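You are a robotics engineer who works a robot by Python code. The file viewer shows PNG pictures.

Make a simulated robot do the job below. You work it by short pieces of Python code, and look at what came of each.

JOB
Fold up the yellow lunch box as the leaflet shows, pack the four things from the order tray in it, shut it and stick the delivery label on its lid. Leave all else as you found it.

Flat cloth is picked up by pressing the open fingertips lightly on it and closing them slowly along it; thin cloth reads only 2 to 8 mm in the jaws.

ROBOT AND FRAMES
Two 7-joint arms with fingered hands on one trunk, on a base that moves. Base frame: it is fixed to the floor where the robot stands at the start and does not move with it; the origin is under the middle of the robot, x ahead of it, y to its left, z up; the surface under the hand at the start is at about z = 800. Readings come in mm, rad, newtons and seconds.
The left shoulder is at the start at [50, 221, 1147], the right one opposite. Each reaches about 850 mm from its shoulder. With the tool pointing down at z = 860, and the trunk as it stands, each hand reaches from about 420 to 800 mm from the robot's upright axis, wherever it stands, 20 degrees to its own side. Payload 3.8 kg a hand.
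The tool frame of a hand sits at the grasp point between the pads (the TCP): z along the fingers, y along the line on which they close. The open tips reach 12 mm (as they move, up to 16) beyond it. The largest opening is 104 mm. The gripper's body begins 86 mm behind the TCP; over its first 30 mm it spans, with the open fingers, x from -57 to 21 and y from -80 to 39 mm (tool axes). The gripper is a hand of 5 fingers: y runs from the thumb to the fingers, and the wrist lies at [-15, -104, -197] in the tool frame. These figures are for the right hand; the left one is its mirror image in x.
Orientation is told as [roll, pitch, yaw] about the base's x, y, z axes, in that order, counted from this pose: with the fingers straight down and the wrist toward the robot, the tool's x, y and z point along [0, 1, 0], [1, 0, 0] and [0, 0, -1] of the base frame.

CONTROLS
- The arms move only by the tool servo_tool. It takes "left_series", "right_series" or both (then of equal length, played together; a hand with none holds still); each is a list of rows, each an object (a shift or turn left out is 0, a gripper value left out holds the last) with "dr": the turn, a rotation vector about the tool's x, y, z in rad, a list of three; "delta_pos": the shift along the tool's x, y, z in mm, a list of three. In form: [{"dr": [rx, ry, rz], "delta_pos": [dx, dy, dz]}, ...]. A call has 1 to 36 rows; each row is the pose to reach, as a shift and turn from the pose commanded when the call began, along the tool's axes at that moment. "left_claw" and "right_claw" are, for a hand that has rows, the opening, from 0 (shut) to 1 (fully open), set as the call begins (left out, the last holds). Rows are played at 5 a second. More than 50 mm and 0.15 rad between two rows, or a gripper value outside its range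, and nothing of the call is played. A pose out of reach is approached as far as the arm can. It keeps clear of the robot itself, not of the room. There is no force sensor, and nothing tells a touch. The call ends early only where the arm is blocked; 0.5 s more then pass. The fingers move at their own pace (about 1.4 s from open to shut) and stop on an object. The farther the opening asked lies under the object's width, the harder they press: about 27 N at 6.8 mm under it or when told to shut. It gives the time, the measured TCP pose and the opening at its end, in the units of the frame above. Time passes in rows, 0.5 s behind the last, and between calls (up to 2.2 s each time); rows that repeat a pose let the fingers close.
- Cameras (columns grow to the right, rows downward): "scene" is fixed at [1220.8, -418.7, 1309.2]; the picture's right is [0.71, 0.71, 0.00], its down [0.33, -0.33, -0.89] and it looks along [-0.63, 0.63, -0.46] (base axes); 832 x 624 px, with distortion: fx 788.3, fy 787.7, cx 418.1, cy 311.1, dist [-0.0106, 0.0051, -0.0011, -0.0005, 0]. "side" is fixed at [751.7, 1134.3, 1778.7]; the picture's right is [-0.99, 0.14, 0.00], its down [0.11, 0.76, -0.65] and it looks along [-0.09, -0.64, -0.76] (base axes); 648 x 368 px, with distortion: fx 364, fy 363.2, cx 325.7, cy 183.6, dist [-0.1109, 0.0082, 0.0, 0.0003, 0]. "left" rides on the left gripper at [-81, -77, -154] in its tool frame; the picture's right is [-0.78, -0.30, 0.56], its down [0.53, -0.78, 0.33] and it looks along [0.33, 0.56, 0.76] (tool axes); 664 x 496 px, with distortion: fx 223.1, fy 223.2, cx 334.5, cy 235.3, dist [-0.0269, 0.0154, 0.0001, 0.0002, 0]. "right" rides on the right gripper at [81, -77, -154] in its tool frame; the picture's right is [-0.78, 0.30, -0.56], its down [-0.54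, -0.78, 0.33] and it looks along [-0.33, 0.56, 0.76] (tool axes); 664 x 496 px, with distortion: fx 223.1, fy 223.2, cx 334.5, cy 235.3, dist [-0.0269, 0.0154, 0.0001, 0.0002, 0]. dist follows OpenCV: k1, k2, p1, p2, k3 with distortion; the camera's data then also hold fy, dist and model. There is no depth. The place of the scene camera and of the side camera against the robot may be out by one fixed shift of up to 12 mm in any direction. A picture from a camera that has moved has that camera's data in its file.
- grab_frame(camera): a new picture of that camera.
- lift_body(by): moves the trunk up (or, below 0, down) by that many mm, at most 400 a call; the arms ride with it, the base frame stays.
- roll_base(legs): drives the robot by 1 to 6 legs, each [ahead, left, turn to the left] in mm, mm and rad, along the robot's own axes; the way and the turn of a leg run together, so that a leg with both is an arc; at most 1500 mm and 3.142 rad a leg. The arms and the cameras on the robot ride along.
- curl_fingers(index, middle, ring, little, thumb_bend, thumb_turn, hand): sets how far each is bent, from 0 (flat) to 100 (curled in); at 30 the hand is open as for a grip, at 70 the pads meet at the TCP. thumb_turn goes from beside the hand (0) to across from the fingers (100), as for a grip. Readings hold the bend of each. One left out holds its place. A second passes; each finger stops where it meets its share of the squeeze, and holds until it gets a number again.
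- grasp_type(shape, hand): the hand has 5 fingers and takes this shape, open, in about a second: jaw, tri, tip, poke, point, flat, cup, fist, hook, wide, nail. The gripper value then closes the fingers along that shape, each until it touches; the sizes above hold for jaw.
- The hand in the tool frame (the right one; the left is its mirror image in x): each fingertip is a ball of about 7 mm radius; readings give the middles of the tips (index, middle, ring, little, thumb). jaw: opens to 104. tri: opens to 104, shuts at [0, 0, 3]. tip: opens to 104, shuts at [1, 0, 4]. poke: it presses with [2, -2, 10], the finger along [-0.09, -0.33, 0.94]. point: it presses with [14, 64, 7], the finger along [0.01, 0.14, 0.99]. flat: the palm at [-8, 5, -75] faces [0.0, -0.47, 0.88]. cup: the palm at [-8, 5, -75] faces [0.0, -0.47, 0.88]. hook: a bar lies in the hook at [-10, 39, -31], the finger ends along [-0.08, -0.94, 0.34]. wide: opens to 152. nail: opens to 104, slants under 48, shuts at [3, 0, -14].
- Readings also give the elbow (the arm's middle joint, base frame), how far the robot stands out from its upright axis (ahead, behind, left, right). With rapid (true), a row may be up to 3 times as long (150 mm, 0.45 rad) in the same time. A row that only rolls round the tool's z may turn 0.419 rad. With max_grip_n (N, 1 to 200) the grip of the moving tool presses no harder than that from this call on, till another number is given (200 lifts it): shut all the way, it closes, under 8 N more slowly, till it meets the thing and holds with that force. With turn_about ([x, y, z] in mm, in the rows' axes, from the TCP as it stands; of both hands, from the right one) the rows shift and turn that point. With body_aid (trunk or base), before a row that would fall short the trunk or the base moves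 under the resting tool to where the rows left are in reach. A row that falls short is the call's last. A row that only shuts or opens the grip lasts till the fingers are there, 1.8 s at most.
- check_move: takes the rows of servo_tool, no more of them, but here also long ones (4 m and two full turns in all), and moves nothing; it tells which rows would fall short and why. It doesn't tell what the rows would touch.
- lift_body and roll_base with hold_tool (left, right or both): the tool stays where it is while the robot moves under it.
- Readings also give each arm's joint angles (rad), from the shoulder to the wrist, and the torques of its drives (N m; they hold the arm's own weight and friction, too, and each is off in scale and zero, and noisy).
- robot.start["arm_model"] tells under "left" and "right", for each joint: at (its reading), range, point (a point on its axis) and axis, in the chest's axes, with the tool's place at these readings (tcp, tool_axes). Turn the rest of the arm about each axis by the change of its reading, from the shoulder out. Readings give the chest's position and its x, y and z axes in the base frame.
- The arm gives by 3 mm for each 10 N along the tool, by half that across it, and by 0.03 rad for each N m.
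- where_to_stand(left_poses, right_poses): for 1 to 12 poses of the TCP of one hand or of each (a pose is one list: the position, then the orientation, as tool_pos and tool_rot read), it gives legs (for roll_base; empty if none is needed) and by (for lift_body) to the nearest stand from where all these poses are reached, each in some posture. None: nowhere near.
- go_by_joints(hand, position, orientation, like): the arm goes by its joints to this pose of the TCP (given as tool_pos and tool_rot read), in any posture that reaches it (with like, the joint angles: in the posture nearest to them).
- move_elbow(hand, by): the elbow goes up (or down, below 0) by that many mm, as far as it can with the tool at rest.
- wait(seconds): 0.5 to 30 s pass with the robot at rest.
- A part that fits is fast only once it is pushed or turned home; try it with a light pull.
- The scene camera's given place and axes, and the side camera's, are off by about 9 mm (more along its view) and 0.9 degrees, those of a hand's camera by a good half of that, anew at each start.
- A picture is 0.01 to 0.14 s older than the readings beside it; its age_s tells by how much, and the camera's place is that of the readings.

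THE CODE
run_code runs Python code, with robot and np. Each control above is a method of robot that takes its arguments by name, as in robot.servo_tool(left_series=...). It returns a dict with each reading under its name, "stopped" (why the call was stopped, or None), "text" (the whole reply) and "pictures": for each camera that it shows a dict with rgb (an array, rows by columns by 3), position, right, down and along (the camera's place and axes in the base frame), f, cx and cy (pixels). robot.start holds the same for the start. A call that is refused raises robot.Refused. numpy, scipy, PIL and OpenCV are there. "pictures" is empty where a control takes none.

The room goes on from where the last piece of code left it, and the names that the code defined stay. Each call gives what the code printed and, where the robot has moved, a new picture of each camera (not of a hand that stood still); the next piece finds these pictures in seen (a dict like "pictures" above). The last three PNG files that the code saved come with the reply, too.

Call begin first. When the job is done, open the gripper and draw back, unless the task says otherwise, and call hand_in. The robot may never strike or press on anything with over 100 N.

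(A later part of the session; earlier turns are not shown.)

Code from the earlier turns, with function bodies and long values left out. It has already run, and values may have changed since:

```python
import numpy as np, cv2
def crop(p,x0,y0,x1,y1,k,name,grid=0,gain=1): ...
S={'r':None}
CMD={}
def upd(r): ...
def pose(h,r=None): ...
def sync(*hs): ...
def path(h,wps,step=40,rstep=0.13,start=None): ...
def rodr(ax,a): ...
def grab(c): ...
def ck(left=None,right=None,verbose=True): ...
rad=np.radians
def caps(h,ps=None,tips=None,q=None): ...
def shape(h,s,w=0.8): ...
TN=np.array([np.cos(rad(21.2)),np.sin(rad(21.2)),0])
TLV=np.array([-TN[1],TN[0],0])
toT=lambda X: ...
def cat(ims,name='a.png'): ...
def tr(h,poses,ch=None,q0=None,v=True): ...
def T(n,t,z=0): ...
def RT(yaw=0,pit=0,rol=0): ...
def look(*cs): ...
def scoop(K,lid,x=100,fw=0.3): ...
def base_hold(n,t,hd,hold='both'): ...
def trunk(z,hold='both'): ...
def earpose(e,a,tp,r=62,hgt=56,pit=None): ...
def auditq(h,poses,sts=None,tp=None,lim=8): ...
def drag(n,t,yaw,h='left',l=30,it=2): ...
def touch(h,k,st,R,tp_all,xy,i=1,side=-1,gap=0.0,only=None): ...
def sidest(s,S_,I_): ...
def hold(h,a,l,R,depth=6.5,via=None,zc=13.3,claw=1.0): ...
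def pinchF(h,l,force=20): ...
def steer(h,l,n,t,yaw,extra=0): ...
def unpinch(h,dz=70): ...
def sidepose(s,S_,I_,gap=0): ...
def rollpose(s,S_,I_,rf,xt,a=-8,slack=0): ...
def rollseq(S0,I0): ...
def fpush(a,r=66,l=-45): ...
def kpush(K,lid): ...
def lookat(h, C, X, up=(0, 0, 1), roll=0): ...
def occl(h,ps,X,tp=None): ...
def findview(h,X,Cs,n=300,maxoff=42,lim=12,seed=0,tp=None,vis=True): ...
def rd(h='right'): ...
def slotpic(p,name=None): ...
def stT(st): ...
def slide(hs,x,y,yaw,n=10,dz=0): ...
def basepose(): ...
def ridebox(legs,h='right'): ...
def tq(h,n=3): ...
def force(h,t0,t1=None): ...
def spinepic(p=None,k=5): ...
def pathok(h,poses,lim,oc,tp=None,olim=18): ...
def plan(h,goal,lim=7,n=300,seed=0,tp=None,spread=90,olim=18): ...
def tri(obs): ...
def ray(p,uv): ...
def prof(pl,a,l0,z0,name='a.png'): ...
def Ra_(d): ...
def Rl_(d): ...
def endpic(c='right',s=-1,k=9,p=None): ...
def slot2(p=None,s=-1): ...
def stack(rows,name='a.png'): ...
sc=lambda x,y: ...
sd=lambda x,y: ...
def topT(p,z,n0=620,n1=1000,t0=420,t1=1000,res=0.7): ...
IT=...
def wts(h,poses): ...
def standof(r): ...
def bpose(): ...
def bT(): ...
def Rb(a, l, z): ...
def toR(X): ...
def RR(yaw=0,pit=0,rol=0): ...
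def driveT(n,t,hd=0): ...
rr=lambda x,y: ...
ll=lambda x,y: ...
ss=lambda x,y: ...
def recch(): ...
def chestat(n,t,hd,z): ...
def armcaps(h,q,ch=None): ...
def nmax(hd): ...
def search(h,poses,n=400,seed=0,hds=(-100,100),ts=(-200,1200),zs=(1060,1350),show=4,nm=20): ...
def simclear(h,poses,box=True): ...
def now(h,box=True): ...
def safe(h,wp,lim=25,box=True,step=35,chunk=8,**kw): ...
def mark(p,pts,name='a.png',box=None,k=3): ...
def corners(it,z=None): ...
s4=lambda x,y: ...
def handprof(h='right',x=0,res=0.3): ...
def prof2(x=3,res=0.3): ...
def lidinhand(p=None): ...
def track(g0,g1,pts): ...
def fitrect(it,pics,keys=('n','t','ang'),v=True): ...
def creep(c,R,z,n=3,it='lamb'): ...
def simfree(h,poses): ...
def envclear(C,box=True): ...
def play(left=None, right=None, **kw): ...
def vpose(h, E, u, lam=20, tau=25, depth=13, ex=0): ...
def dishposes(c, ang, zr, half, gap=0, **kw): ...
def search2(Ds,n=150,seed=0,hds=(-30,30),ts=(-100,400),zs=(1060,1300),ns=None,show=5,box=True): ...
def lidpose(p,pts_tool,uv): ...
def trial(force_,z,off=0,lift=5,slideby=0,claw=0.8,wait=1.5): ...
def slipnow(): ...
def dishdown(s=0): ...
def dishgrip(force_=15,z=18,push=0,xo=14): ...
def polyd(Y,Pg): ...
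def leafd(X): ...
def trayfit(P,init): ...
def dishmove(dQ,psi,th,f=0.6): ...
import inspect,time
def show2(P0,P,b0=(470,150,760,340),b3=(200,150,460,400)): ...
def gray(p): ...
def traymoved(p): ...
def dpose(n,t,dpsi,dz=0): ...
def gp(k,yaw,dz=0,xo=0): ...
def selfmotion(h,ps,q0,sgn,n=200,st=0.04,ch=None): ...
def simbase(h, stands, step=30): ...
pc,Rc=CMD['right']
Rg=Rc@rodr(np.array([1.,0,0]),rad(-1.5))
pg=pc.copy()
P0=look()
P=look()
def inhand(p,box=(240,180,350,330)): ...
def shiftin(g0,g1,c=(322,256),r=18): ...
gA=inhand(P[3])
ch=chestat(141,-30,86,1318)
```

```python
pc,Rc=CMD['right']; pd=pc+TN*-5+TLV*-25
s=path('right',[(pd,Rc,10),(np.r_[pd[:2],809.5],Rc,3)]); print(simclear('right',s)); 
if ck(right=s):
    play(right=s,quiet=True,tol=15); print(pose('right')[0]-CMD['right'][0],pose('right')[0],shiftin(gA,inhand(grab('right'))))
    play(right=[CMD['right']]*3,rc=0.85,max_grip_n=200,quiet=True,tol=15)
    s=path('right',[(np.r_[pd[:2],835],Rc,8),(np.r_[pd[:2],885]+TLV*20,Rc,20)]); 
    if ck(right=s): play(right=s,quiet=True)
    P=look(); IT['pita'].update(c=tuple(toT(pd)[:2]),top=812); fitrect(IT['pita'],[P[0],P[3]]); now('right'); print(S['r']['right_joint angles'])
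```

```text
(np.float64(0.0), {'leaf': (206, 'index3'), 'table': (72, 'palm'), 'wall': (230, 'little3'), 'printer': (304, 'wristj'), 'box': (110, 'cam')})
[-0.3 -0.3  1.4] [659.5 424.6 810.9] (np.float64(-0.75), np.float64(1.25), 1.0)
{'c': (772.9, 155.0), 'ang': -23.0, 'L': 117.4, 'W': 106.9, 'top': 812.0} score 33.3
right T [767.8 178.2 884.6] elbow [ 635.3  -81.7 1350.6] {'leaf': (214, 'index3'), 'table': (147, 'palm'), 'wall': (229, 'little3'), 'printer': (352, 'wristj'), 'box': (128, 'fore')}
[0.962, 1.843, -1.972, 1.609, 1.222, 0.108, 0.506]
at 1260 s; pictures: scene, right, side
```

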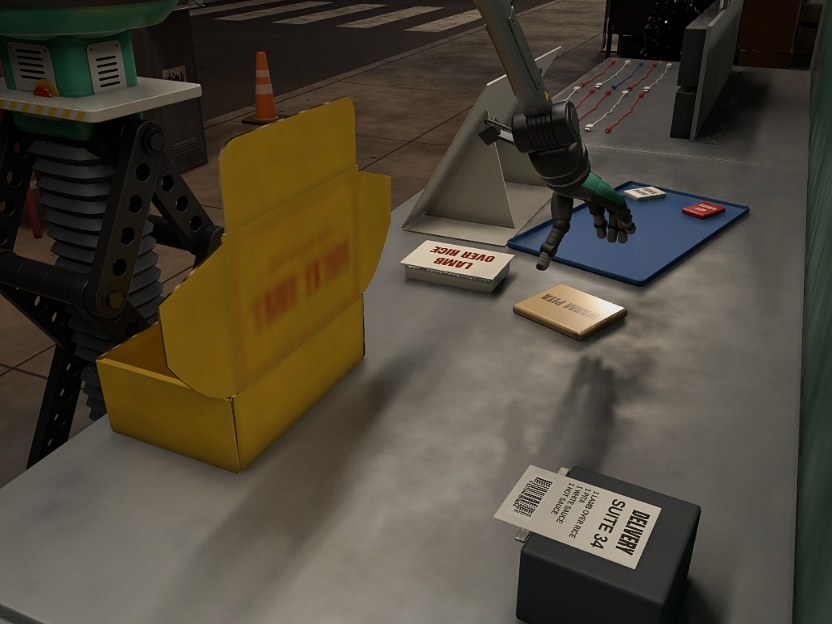

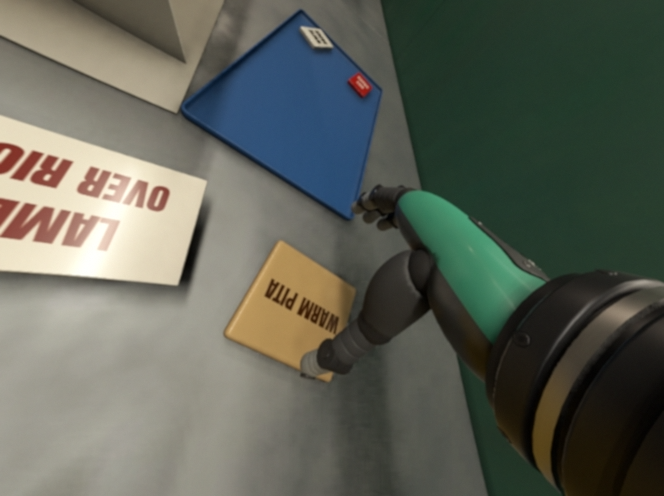

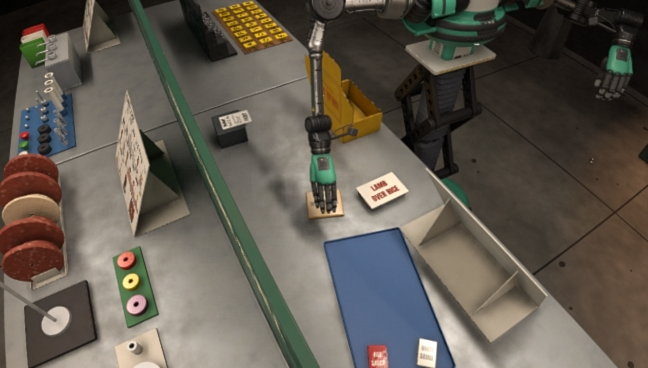

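```python
shape('right','jaw') if 'hand' in str(inspect.signature(shape)) or True else None
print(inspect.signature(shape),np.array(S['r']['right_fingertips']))
q0=S['r']['right_joint angles']
for tb,nb in ((400,150),(470,150),(520,140)):
    ch=chestat(nb,tb,86,1318); d=T(nb,tb)-T(*bT()[0]); d[2]=0; p0=CMD['right'][0]+d
    for yaw in (46.5,136.5):
        ps=[(p0+(gp('white',yaw,60)[0]-p0)*f,RT(68+(yaw-68)*f)) for f in np.linspace(0,1,12)]+[gp('white',yaw)]
        W,M,Q=tr('right',ps,ch,q0); print(tb,yaw,min((v[0],k,v[1]) for q,p_ in zip(Q,ps) for k,v in envclear(armcaps('right',q,ch)+caps('right',p_)).items()))
```

```text
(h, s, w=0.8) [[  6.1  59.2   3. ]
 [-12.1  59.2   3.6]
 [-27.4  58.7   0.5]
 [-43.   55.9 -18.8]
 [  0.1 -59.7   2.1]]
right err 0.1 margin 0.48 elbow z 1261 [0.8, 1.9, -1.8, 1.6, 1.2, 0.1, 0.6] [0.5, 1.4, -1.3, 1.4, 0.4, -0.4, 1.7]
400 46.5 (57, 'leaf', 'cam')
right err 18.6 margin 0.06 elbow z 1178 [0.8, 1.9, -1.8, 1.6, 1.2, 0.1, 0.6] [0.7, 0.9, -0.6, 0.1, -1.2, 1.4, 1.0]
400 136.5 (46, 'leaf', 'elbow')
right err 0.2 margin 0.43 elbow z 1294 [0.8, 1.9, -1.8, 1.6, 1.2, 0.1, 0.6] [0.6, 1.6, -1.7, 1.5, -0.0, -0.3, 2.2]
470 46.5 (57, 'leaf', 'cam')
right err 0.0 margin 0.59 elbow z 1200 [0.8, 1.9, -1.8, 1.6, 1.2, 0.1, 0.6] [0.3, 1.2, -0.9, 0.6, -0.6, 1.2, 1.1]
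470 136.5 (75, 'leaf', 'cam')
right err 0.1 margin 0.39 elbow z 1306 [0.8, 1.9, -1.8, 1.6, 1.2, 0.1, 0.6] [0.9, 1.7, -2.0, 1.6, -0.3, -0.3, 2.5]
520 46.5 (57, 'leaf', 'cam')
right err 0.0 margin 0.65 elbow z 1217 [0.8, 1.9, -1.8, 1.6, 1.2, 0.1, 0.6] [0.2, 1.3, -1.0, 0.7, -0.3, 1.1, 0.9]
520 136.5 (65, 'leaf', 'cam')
at 1262 s; pictures: scene, right, side
```

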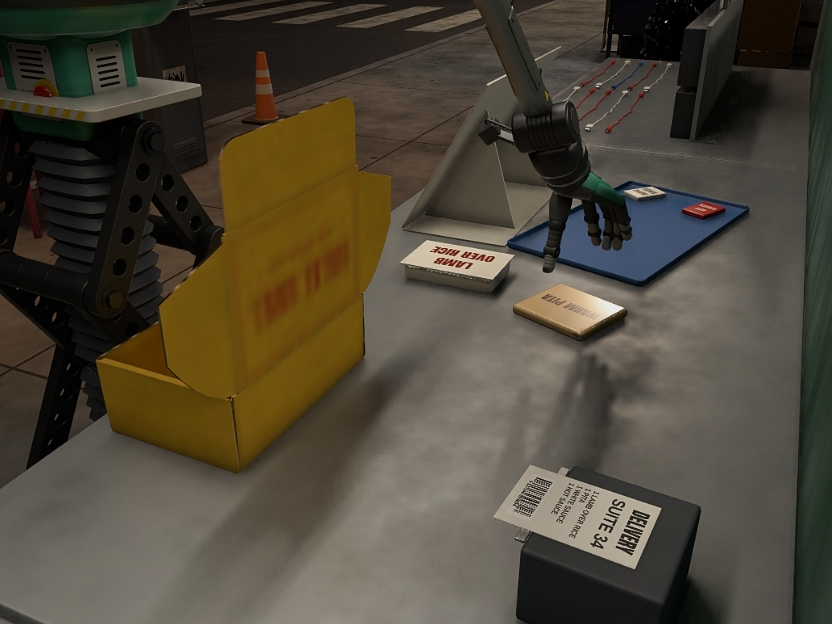

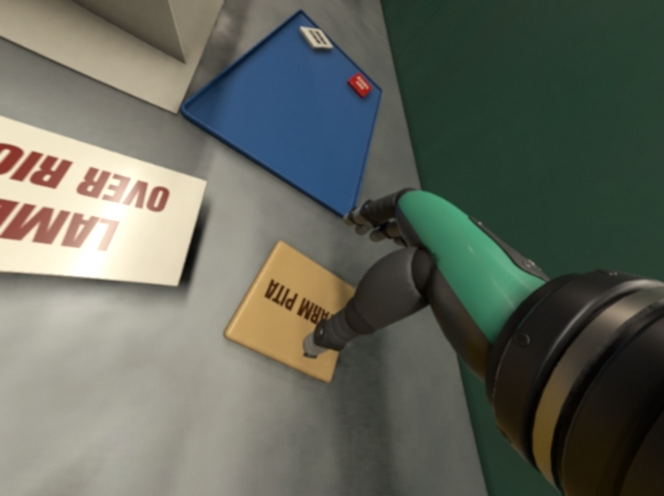

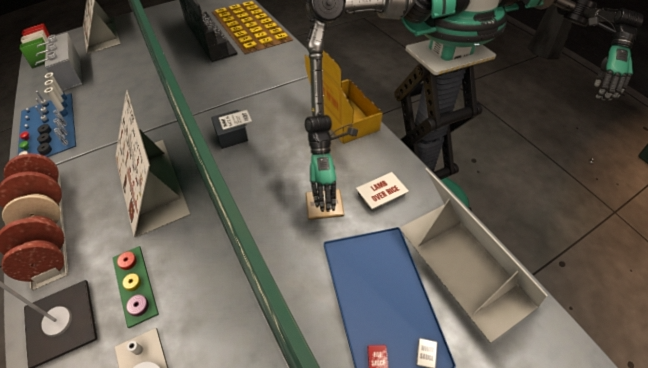

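```python
c=simbase('right',[(150,150),(150,490)]); print(c)
assert min(v[0] for v in c.values())>45
driveT(148,490,86); sync(); now('right')
p=grab('right'); fitrect(IT['white'],[p,grab('scene')]); fitrect(IT['red'],[p,grab('scene')])
play(right=[CMD['right']]*2,rc=0.6,quiet=True)
safe('right',[gp('white',IT['white']['ang']+90,40,10)],lim=40); print(S['r']['right_joint angles'])
P=look(); fitrect(IT['white'],[P[3],P[0]]); print(np.array(S['r']['right_fingertips']))
cat([mark(P[0],corners(IT['white']),None,None,5),mark(P[3],corners(IT['white']),None,None,4)])
```

```text
{'leaf': (74, 'cam'), 'table': (147, 'palm'), 'wall': (211, 'little3'), 'printer': (377, 'wristj'), 'box': (147, 'fore')}
base [-38.2, 514.7, 1.876]
(array([150.5, 493.7]), np.float64(86.28688236654243)) None
right T [787.8 682.1 883.8] elbow [ 652.6  421.1 1350.8] {'leaf': (72, 'cam'), 'table': (146, 'palm'), 'wall': (213, 'little3'), 'printer': (797, 'elbow'), 'box': (478, 'elbow')}
{'c': (779.7, 706.5), 'ang': 47.0, 'L': 69.8, 'W': 47.3, 'top': 812.0} score 51.9
{'c': (894.4, 651.9), 'ang': 61.5, 'L': 71.0, 'W': 46.9, 'top': 812.5} score 26.3
right T [772.1 699.  854.6] elbow [ 654.8  503.7 1274.6] {'leaf': (126, 'index2'), 'table': (117, 'palm'), 'wall': (146, 'wristj'), 'printer': (824, 'elbow'), 'box': (503, 'elbow')}
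[0.475, 1.449, -1.436, 0.913, -0.162, 1.033, 0.935]
{'c': (780.1, 706.4), 'ang': 46.9, 'L': 69.8, 'W': 47.3, 'top': 812.0} score 43.9
[[  5.8  37.9   4.7]
 [-11.3  37.7   4. ]
 [-28.   38.9   0.2]
 [-41.2  35.7 -12.1]
 [  0.4 -38.9   3.3]]
at 1271 s; pictures: scene, right, left, side, a.png
```

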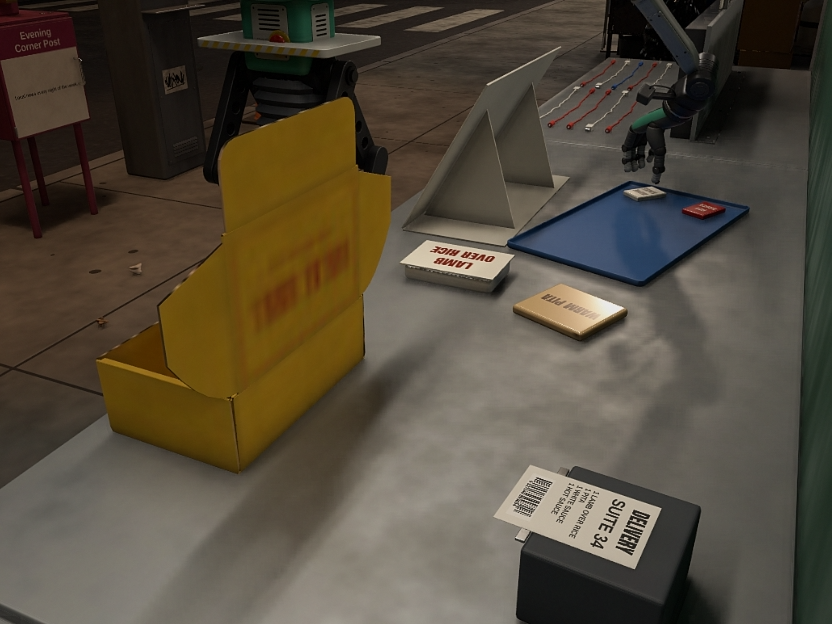

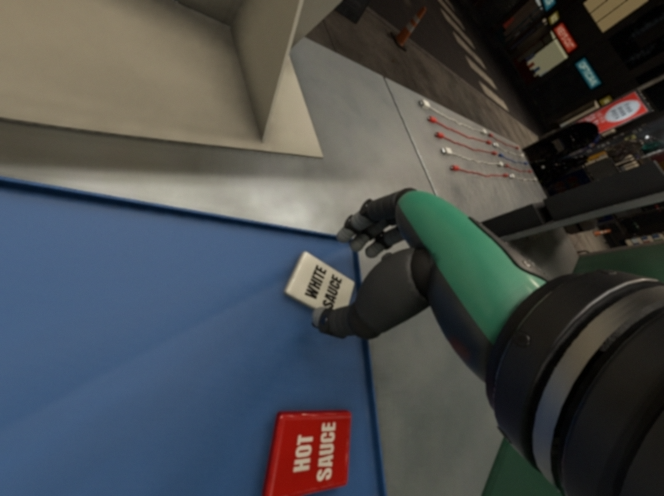

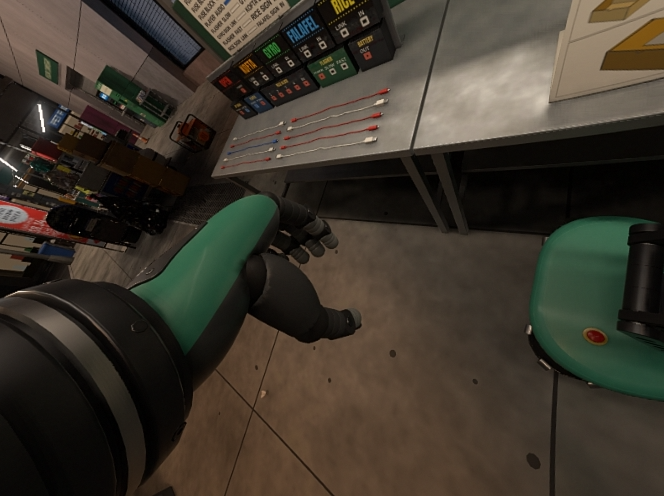

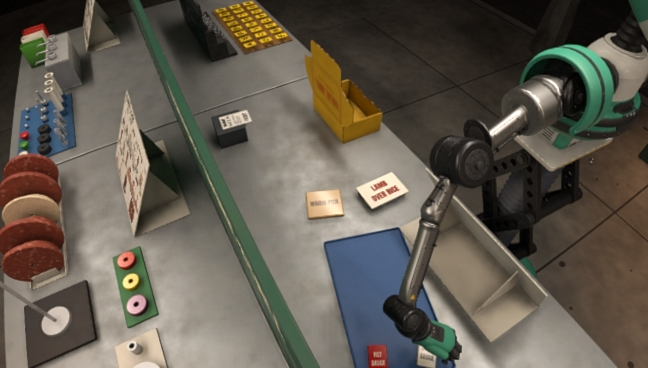

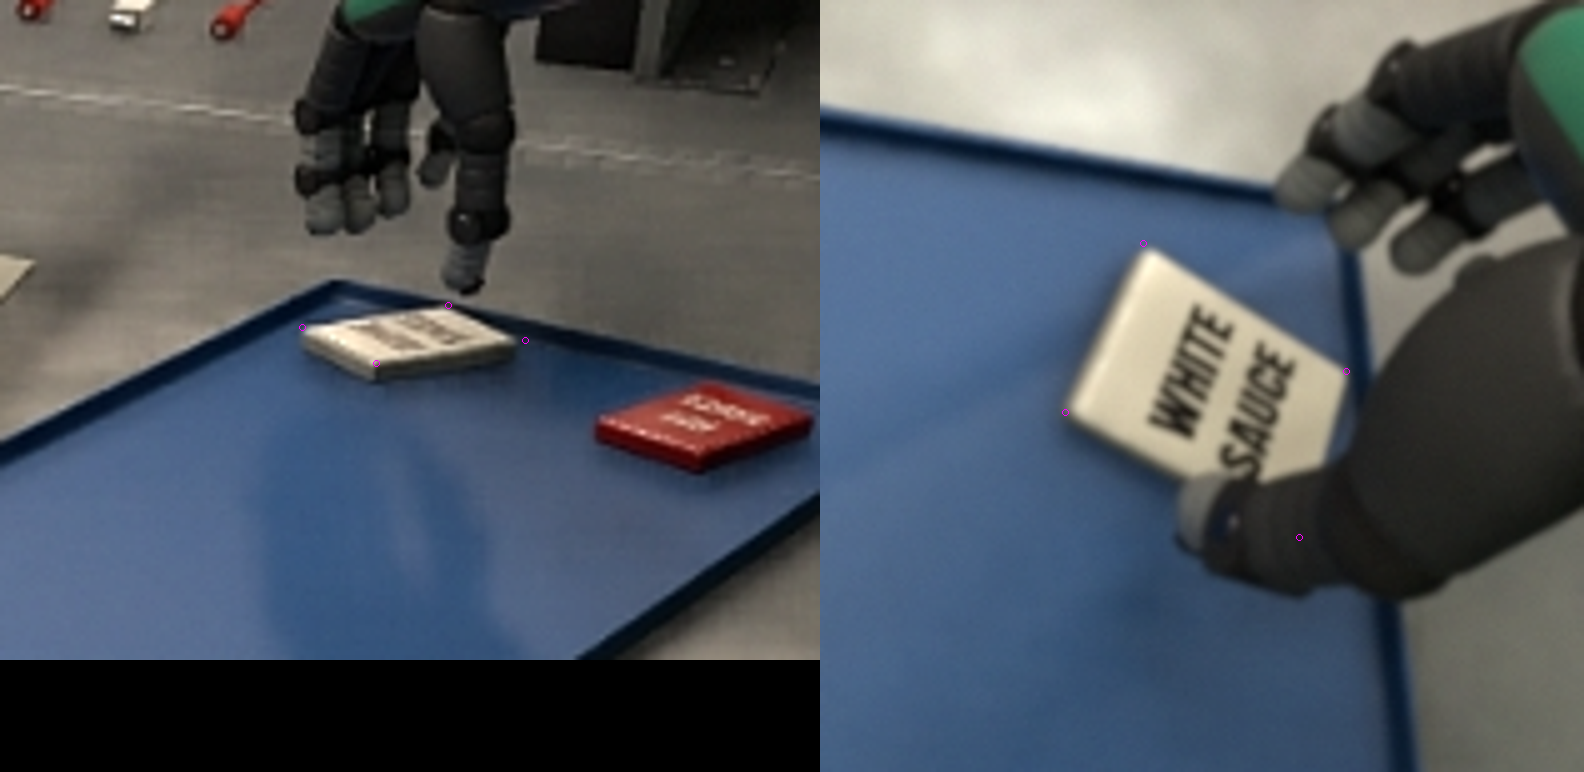

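```python
def feeldown(h,zmin,st=1.5,v=True):
    pc,Rc=CMD[h]; e0=(pose(h)[0]-pc)[2]; z=pc[2]
    while z>zmin:
        z-=st; p=np.r_[pc[:2],z]; play(**{h:[(p,Rc)]*2},quiet=True); e=(pose(h)[0]-p)[2]
        if v: print('  ',round(z,1),round(pose(h)[0][2],1),round(e-e0,1))
        if e-e0>1.7: return pose(h)[0][2]
    return None
g=gp('white',IT['white']['ang']+90,6,9)
play(right=path('right',[g],6),quiet=True); zt=feeldown('right',807)
print(zt,np.array(S['r']['right_fingertips']))
P0=look()
if zt and zt<817:
    pg,Rg=CMD['right']; pg=pg+[0,0,1.5]
    play(right=[(pg,Rg)]*6,rc=0.0,max_grip_n=8,quiet=True,tol=15); print(pose('right')[0],np.array(S['r']['right_fingertips']))
    P0=look()
    play(right=path('right',[(pg+[0,0,14],Rg)],3),quiet=True,tol=15); print(pose('right')[0],np.array(S['r']['right_fingertips']))
P=look(); show2(P0,P,(590,140,730,230),(260,180,420,360))
```

```text
817.5 819.8 0.6
   816.0 819.5 1.8
819.5 [[  5.8  37.9   4.7]
 [-11.3  37.7   4. ]
 [-28.   38.9   0.2]
 [-40.5  35.7 -10.8]
 [  0.4 -38.9   3.3]]
at 1274 s; pictures: scene, right, side, a.png, b.png
```

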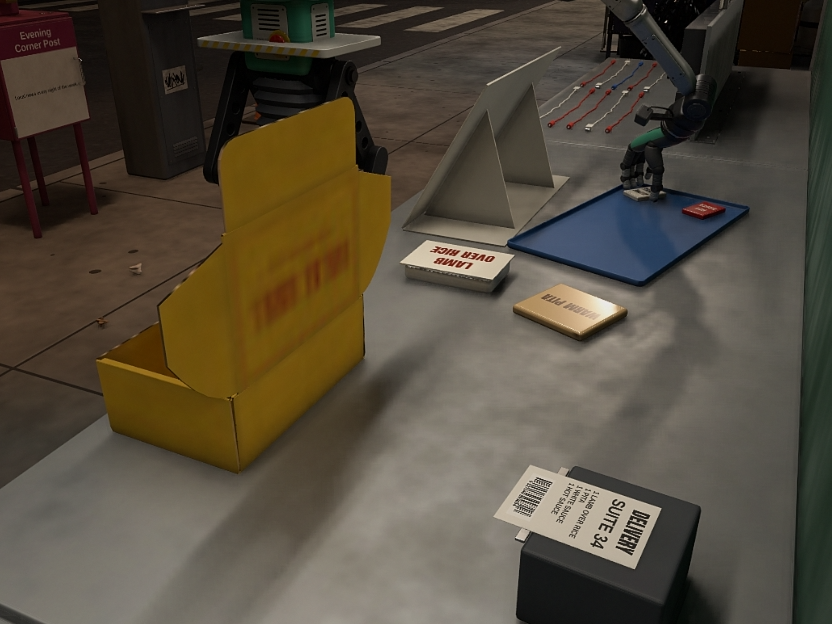

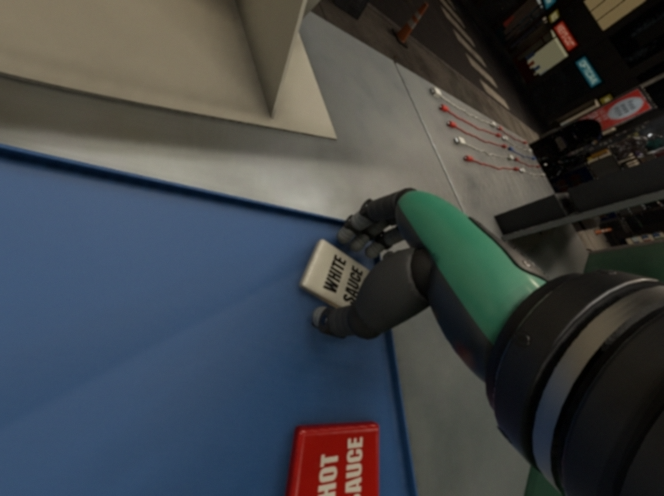

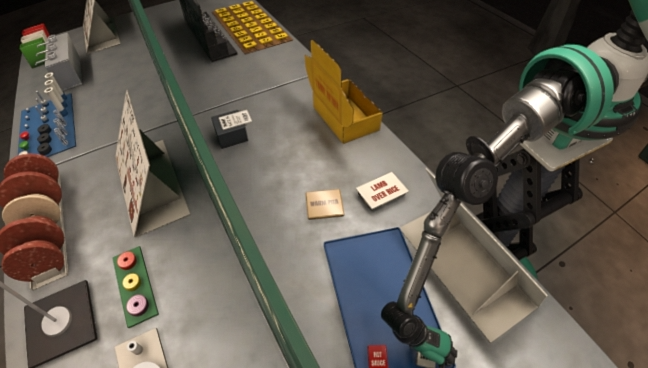

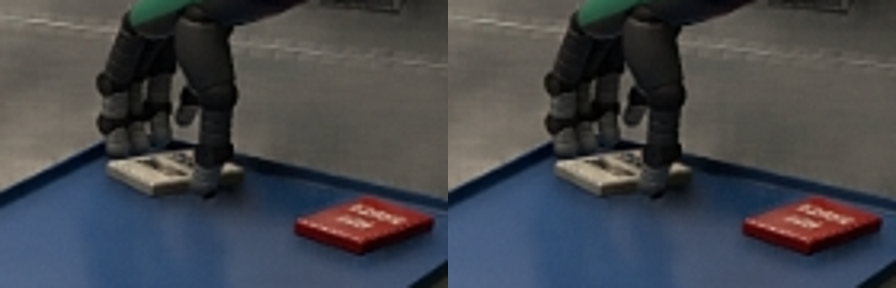

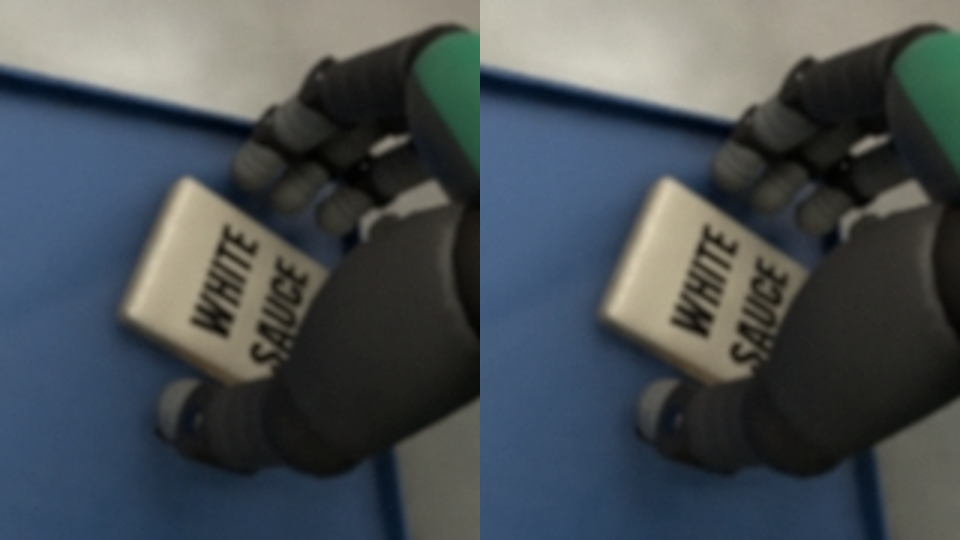

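```python
pc,Rc=CMD['right']
for dz in (1.5,3,4.5):
    play(right=[(pc-[0,0,dz],Rc)]*2,quiet=True); p_,R_=pose('right'); print(dz,p_[2],p_-CMD['right'][0],np.round(np.degrees(cv2.Rodrigues(Rc.T@R_)[0].ravel()),1),np.array(S['r']['right_fingertips']).tolist())
P=look(); cat([crop(P[0],610,150,690,215,10,None,gain=1.3),crop(P[3],280,190,410,345,5,None,gain=1.4)])
```

```text
1.5 816.5 [0.  0.3 2. ] [-0.2 -0.1  0.2] [[5.8, 37.9, 4.7], [-11.3, 37.7, 4.0], [-28.0, 38.9, 0.2], [-41.4, 36.9, -10.1], [0.4, -38.9, 3.3]]
3 815.0 [-0.9 -0.4  2. ] [-0.1 -0.1  0.2] [[5.8, 37.9, 4.7], [-11.3, 37.7, 4.0], [-28.0, 38.9, 0.2], [-40.1, 36.1, -10.8], [0.1, -40.0, 2.2]]
4.5 814.8 [-0.9 -0.3  3.3] [-0.1 -0.2  0.2] [[5.8, 37.9, 4.7], [-11.3, 37.7, 4.0], [-28.0, 38.9, 0.2], [-42.0, 36.5, -11.6], [0.1, -40.0, 2.2]]
at 1276 s; pictures: scene, side, a.png
```

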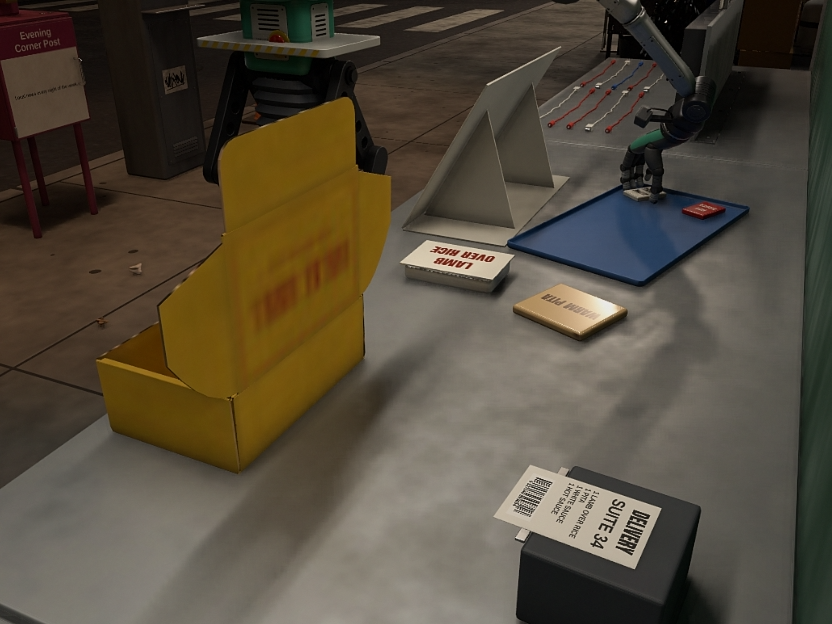

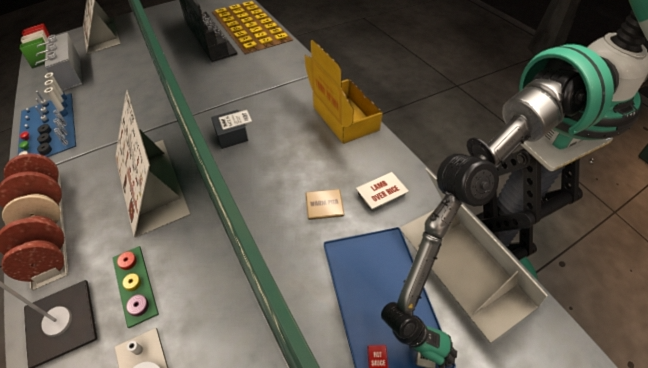

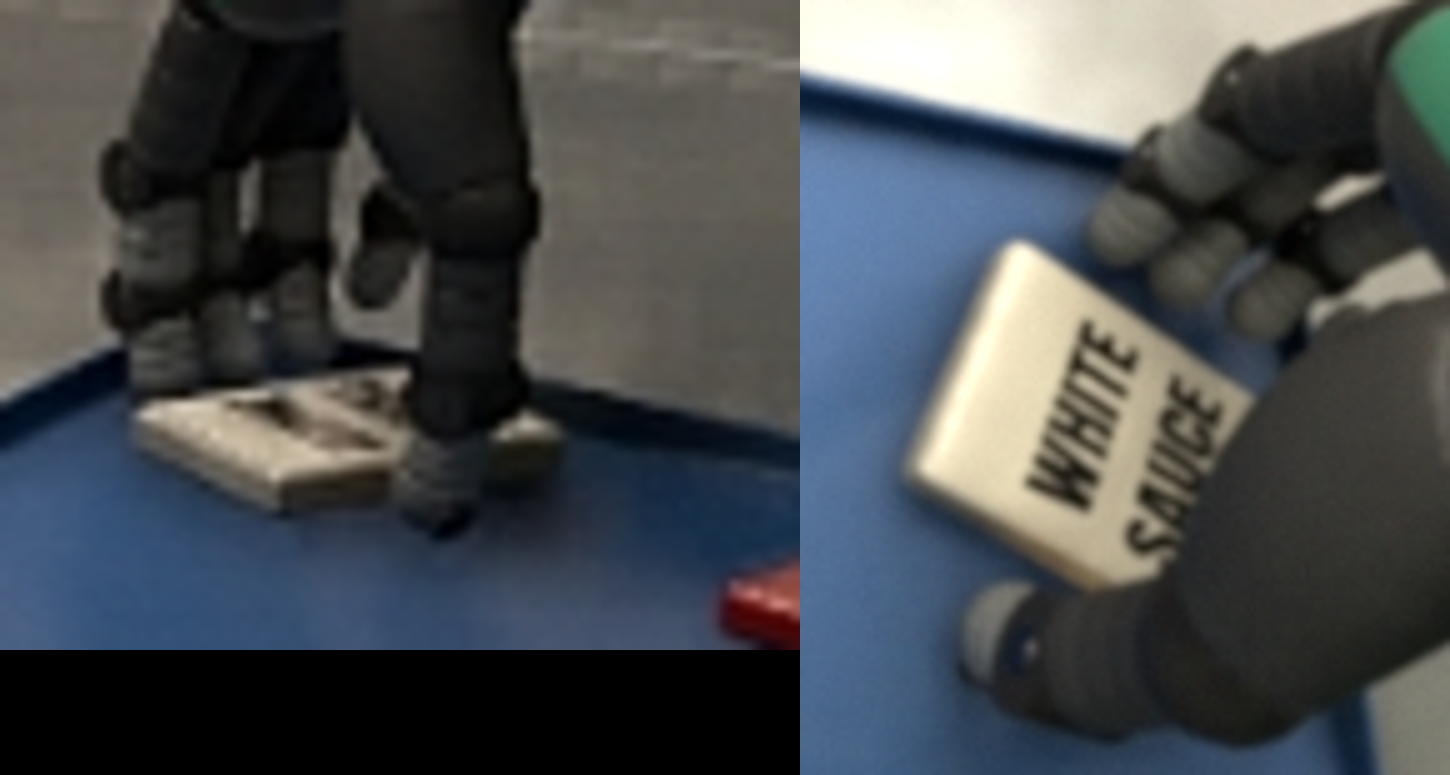

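```python
pg,Rg=CMD['right']; pg=pg+[0,0,1.5]
play(right=[(pg,Rg)]*6,rc=0.0,max_grip_n=8,quiet=True,tol=15); print(pose('right')[0],np.array(S['r']['right_fingertips']))
P0=look()
play(right=path('right',[(pg+[0,0,16],Rg)],3),quiet=True,tol=15); print(pose('right')[0],np.array(S['r']['right_fingertips']))
P=look(); print(shiftin(inhand(P0[3]),inhand(P[3]),(338,272),14))
cat([crop(P0[0],610,150,690,215,8,None,gain=1.3),crop(P[0],610,150,690,215,8,None,gain=1.3)],'a.png');cat([crop(P0[3],280,190,410,345,5,None,gain=1.4),crop(P[3],280,190,410,345,5,None,gain=1.4)],'b.png')
```

```text
[467.6 931.8 815.1] [[  6.5  27.    4.2]
 [-11.2  27.1   4.3]
 [-27.9  26.5  -0.5]
 [-41.6  42.8 -13.2]
 [  1.2 -32.3   2.8]]
[468.2 931.8 831.1] [[  6.5  27.    4.2]
 [-11.2  27.1   4.3]
 [-26.8  25.7   0.1]
 [-41.6  42.8 -13.2]
 [ -0.1 -32.6   2.5]]
(np.float64(0.25), np.float64(0.25), 0.99)
at 1279 s; pictures: scene, right, side, a.png, b.png
```

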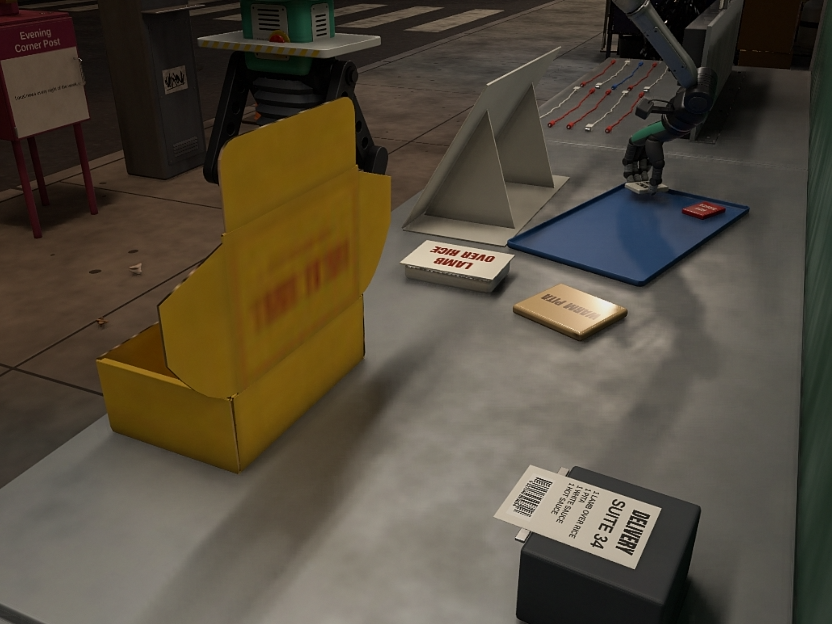

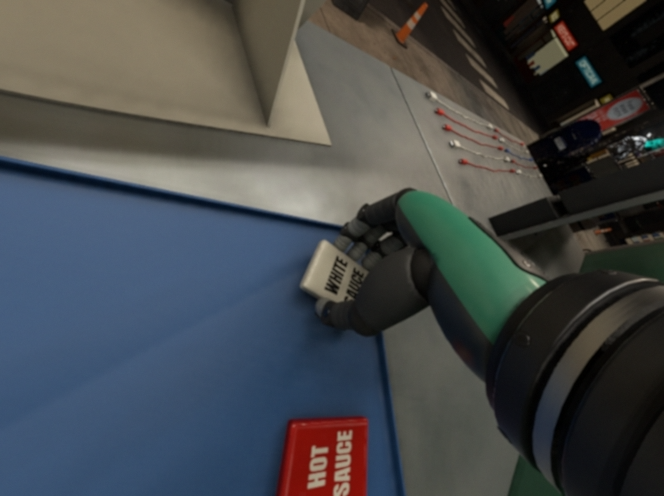

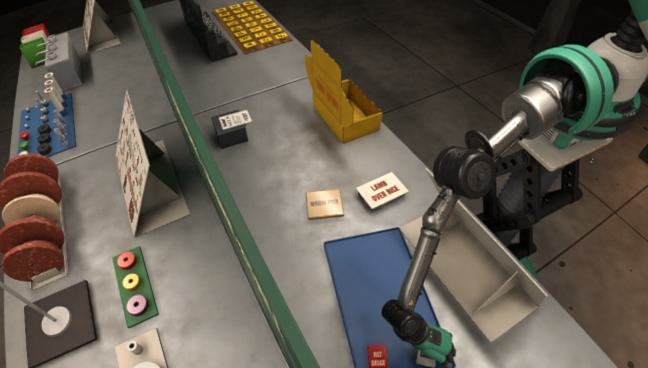

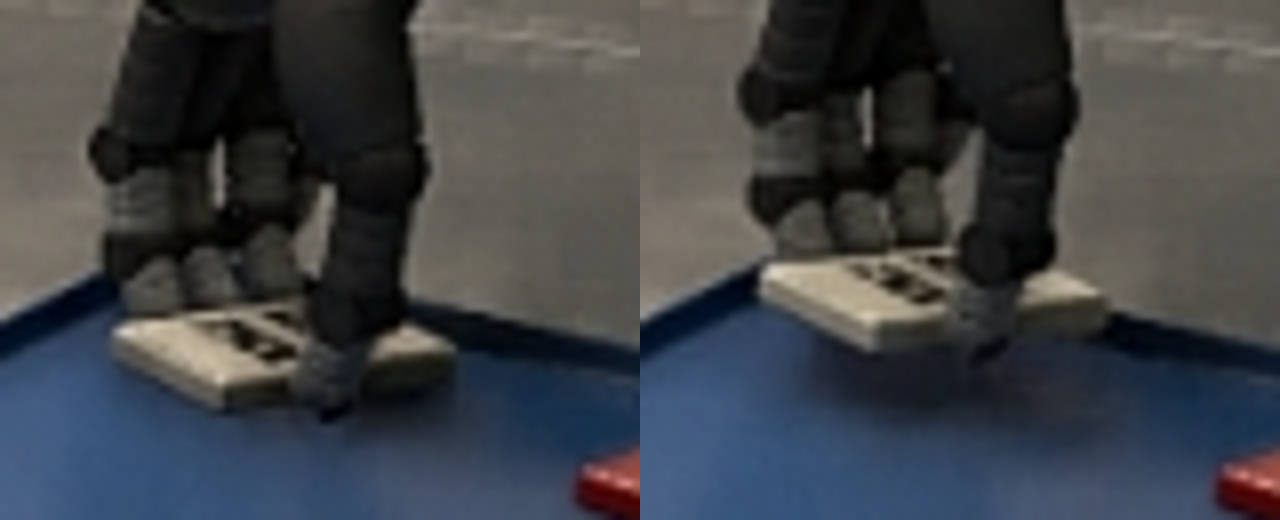

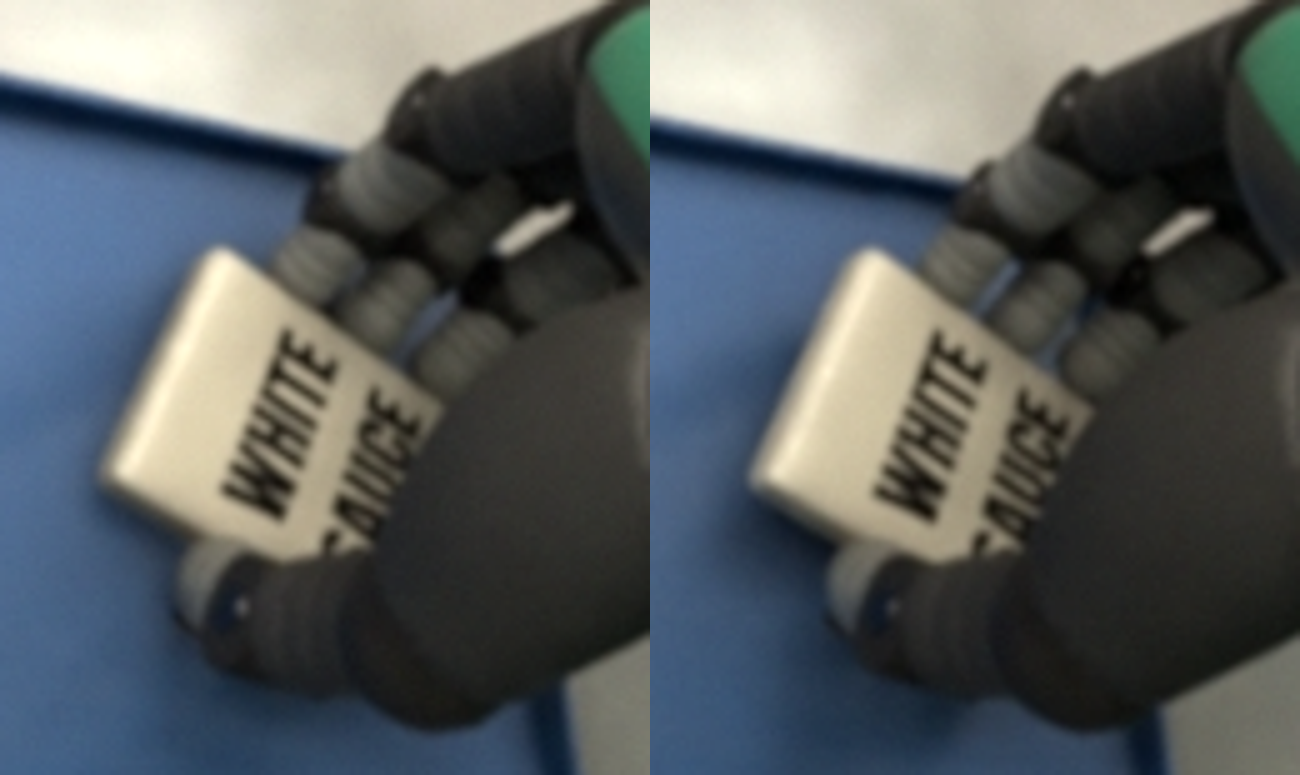

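```python
gW=inhand(P[3])
pc,Rc=CMD['right']; play(right=path('right',[(pc+[0,0,22],Rc)],6),quiet=True,tol=15)
c=simbase('right',[(130,-50)]); print(c); assert min(v[0] for v in c.values())>45
driveT(135,-45,86); sync(); now('right'); P=look(); print(shiftin(gW,inhand(P[3]),(338,272),14))
p_,R_=pose('right'); Wt=dict(IT['white'],c=tuple(toT(p_+R_@np.array([-9,-2,0]))[:2]),top=p_[2]-3); fitrect(Wt,[P[0],P[3]],keys=('n','t','ang','top'))
fitrect(IT['pita'],[P[0],P[3]])
cat([mark(P[0],corners(Wt)+corners(IT['pita']),None,None,4),mark(P[3],corners(Wt)+corners(IT['pita']),None,None,3)])
```

```text
{'leaf': (119, 'index2'), 'table': (115, 'palm'), 'wall': (147, 'wristj'), 'printer': (328, 'cam'), 'box': (97, 'elbow')}
base [138.2, 4.8, 1.873]
(array([130.6, -45.5]), np.float64(86.1149950280032)) None
right T [759.1 160.9 852.4] elbow [ 639.2  -34.5 1269.6] {'leaf': (196, 'middle1'), 'table': (115, 'palm'), 'wall': (161, 'wristj'), 'printer': (329, 'cam'), 'box': (100, 'elbow')}
(np.float64(0.0), np.float64(0.0), 1.0)
{'c': (780.4, 179.7), 'ang': 46.2, 'L': 69.8, 'W': 47.3, 'top': 849.1} score 19.6
{'c': (773.4, 154.8), 'ang': -23.2, 'L': 117.4, 'W': 106.9, 'top': 812.0} score 28.0
at 1284 s; pictures: scene, right, left, side, a.png
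```

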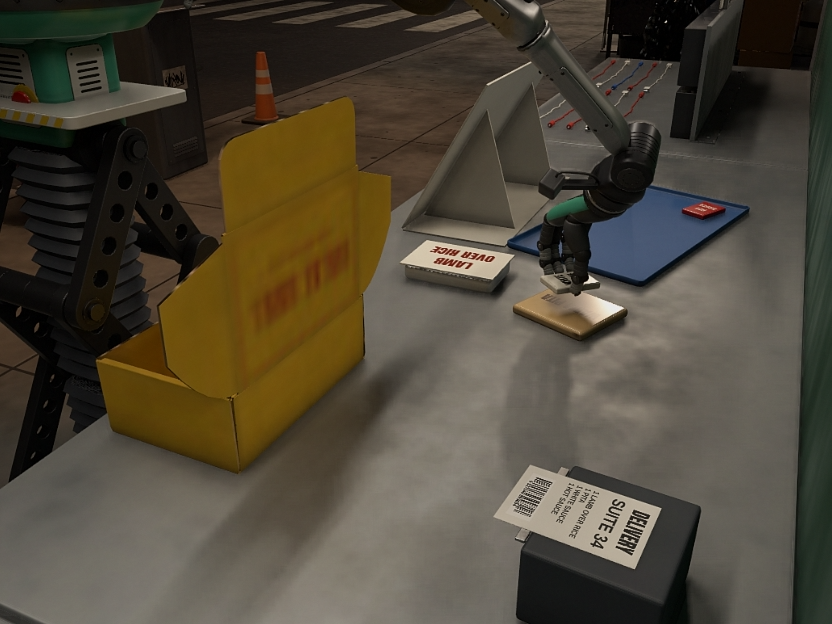

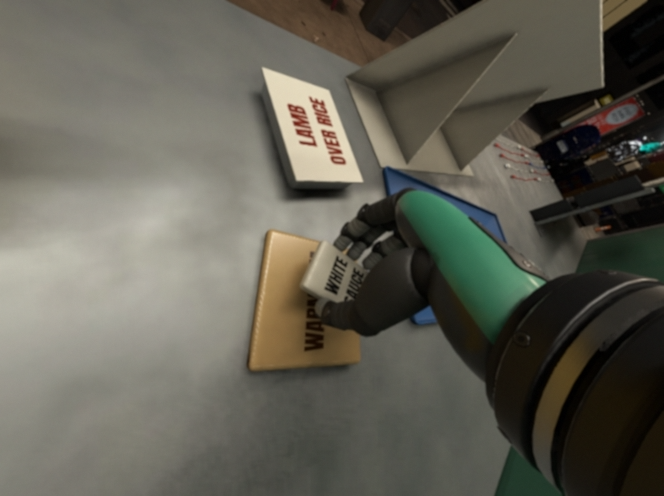

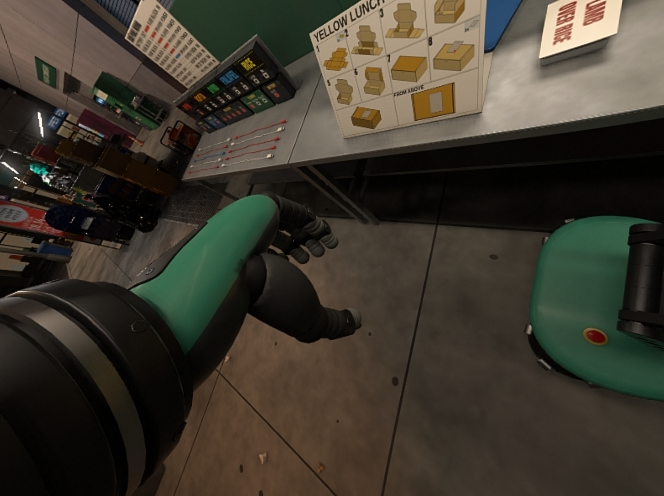

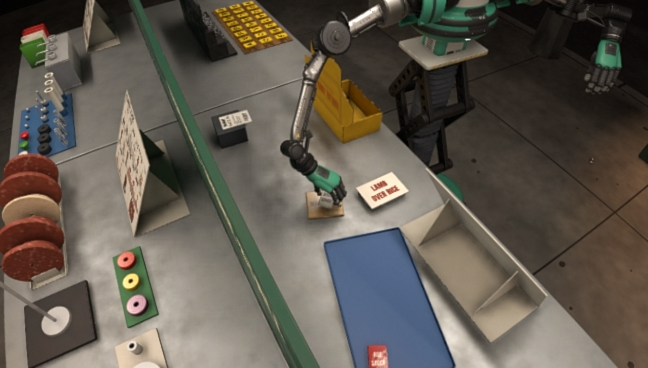

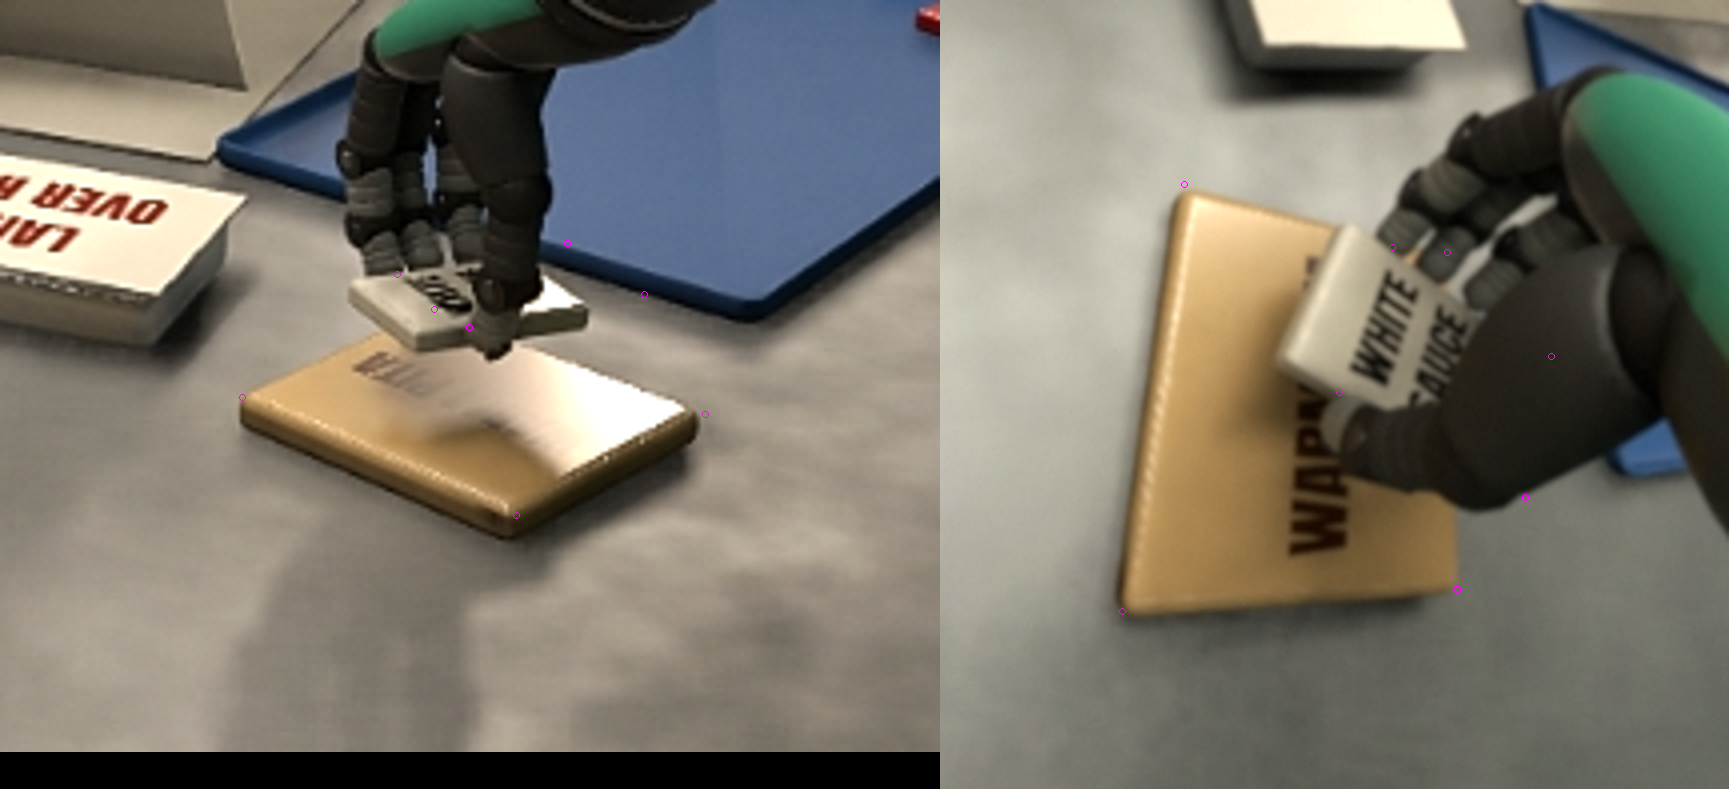

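```python
def onpita(du,dv=0):
    a=rad(IT['pita']['ang']); return np.array(IT['pita']['c'])+du*np.array([np.cos(a),np.sin(a)])+dv*np.array([-np.sin(a),np.cos(a)])
Rp=RT(152); pp=T(*onpita(-27),23)-Rp@np.array([-9,-2,0])
s=path('right',[(pp+[0,0,18],Rp,8),(pp,Rp,3)],8,0.04); print(simclear('right',s))
assert ck(right=s)
play(right=s,quiet=True,tol=15); play(right=[CMD['right']],quiet=True,tol=15); print(pose('right')[0]-CMD['right'][0],shiftin(gW,inhand(grab('right')),(338,272),14))
play(right=[CMD['right']]*3,rc=0.62,max_grip_n=200,quiet=True,tol=15)
play(right=path('right',[(pp+[0,0,15],Rp,5),(pp+[0,0,50],Rp,20)]),quiet=True)
P=look(); now('right'); cat([crop(P[0],490,230,650,350,5,None,gain=1.1),crop(P[3],220,180,420,400,3.5,None,gain=1.1)])
```

```text
(np.float64(0.0), {'leaf': (172, 'little3'), 'table': (85, 'palm'), 'wall': (160, 'wristj'), 'printer': (317, 'cam'), 'box': (68, 'elbow')})
[-1.8 -1.6  2.8] (np.float64(0.0), np.float64(0.25), 0.97)
right T [740.9 157.6 873.8] elbow [ 644.3  -38.2 1279.8] {'leaf': (187, 'ring2'), 'table': (136, 'palm'), 'wall': (166, 'wristj'), 'printer': (336, 'cam'), 'box': (109, 'elbow')}
at 1291 s; pictures: scene, right, side, a.png
```

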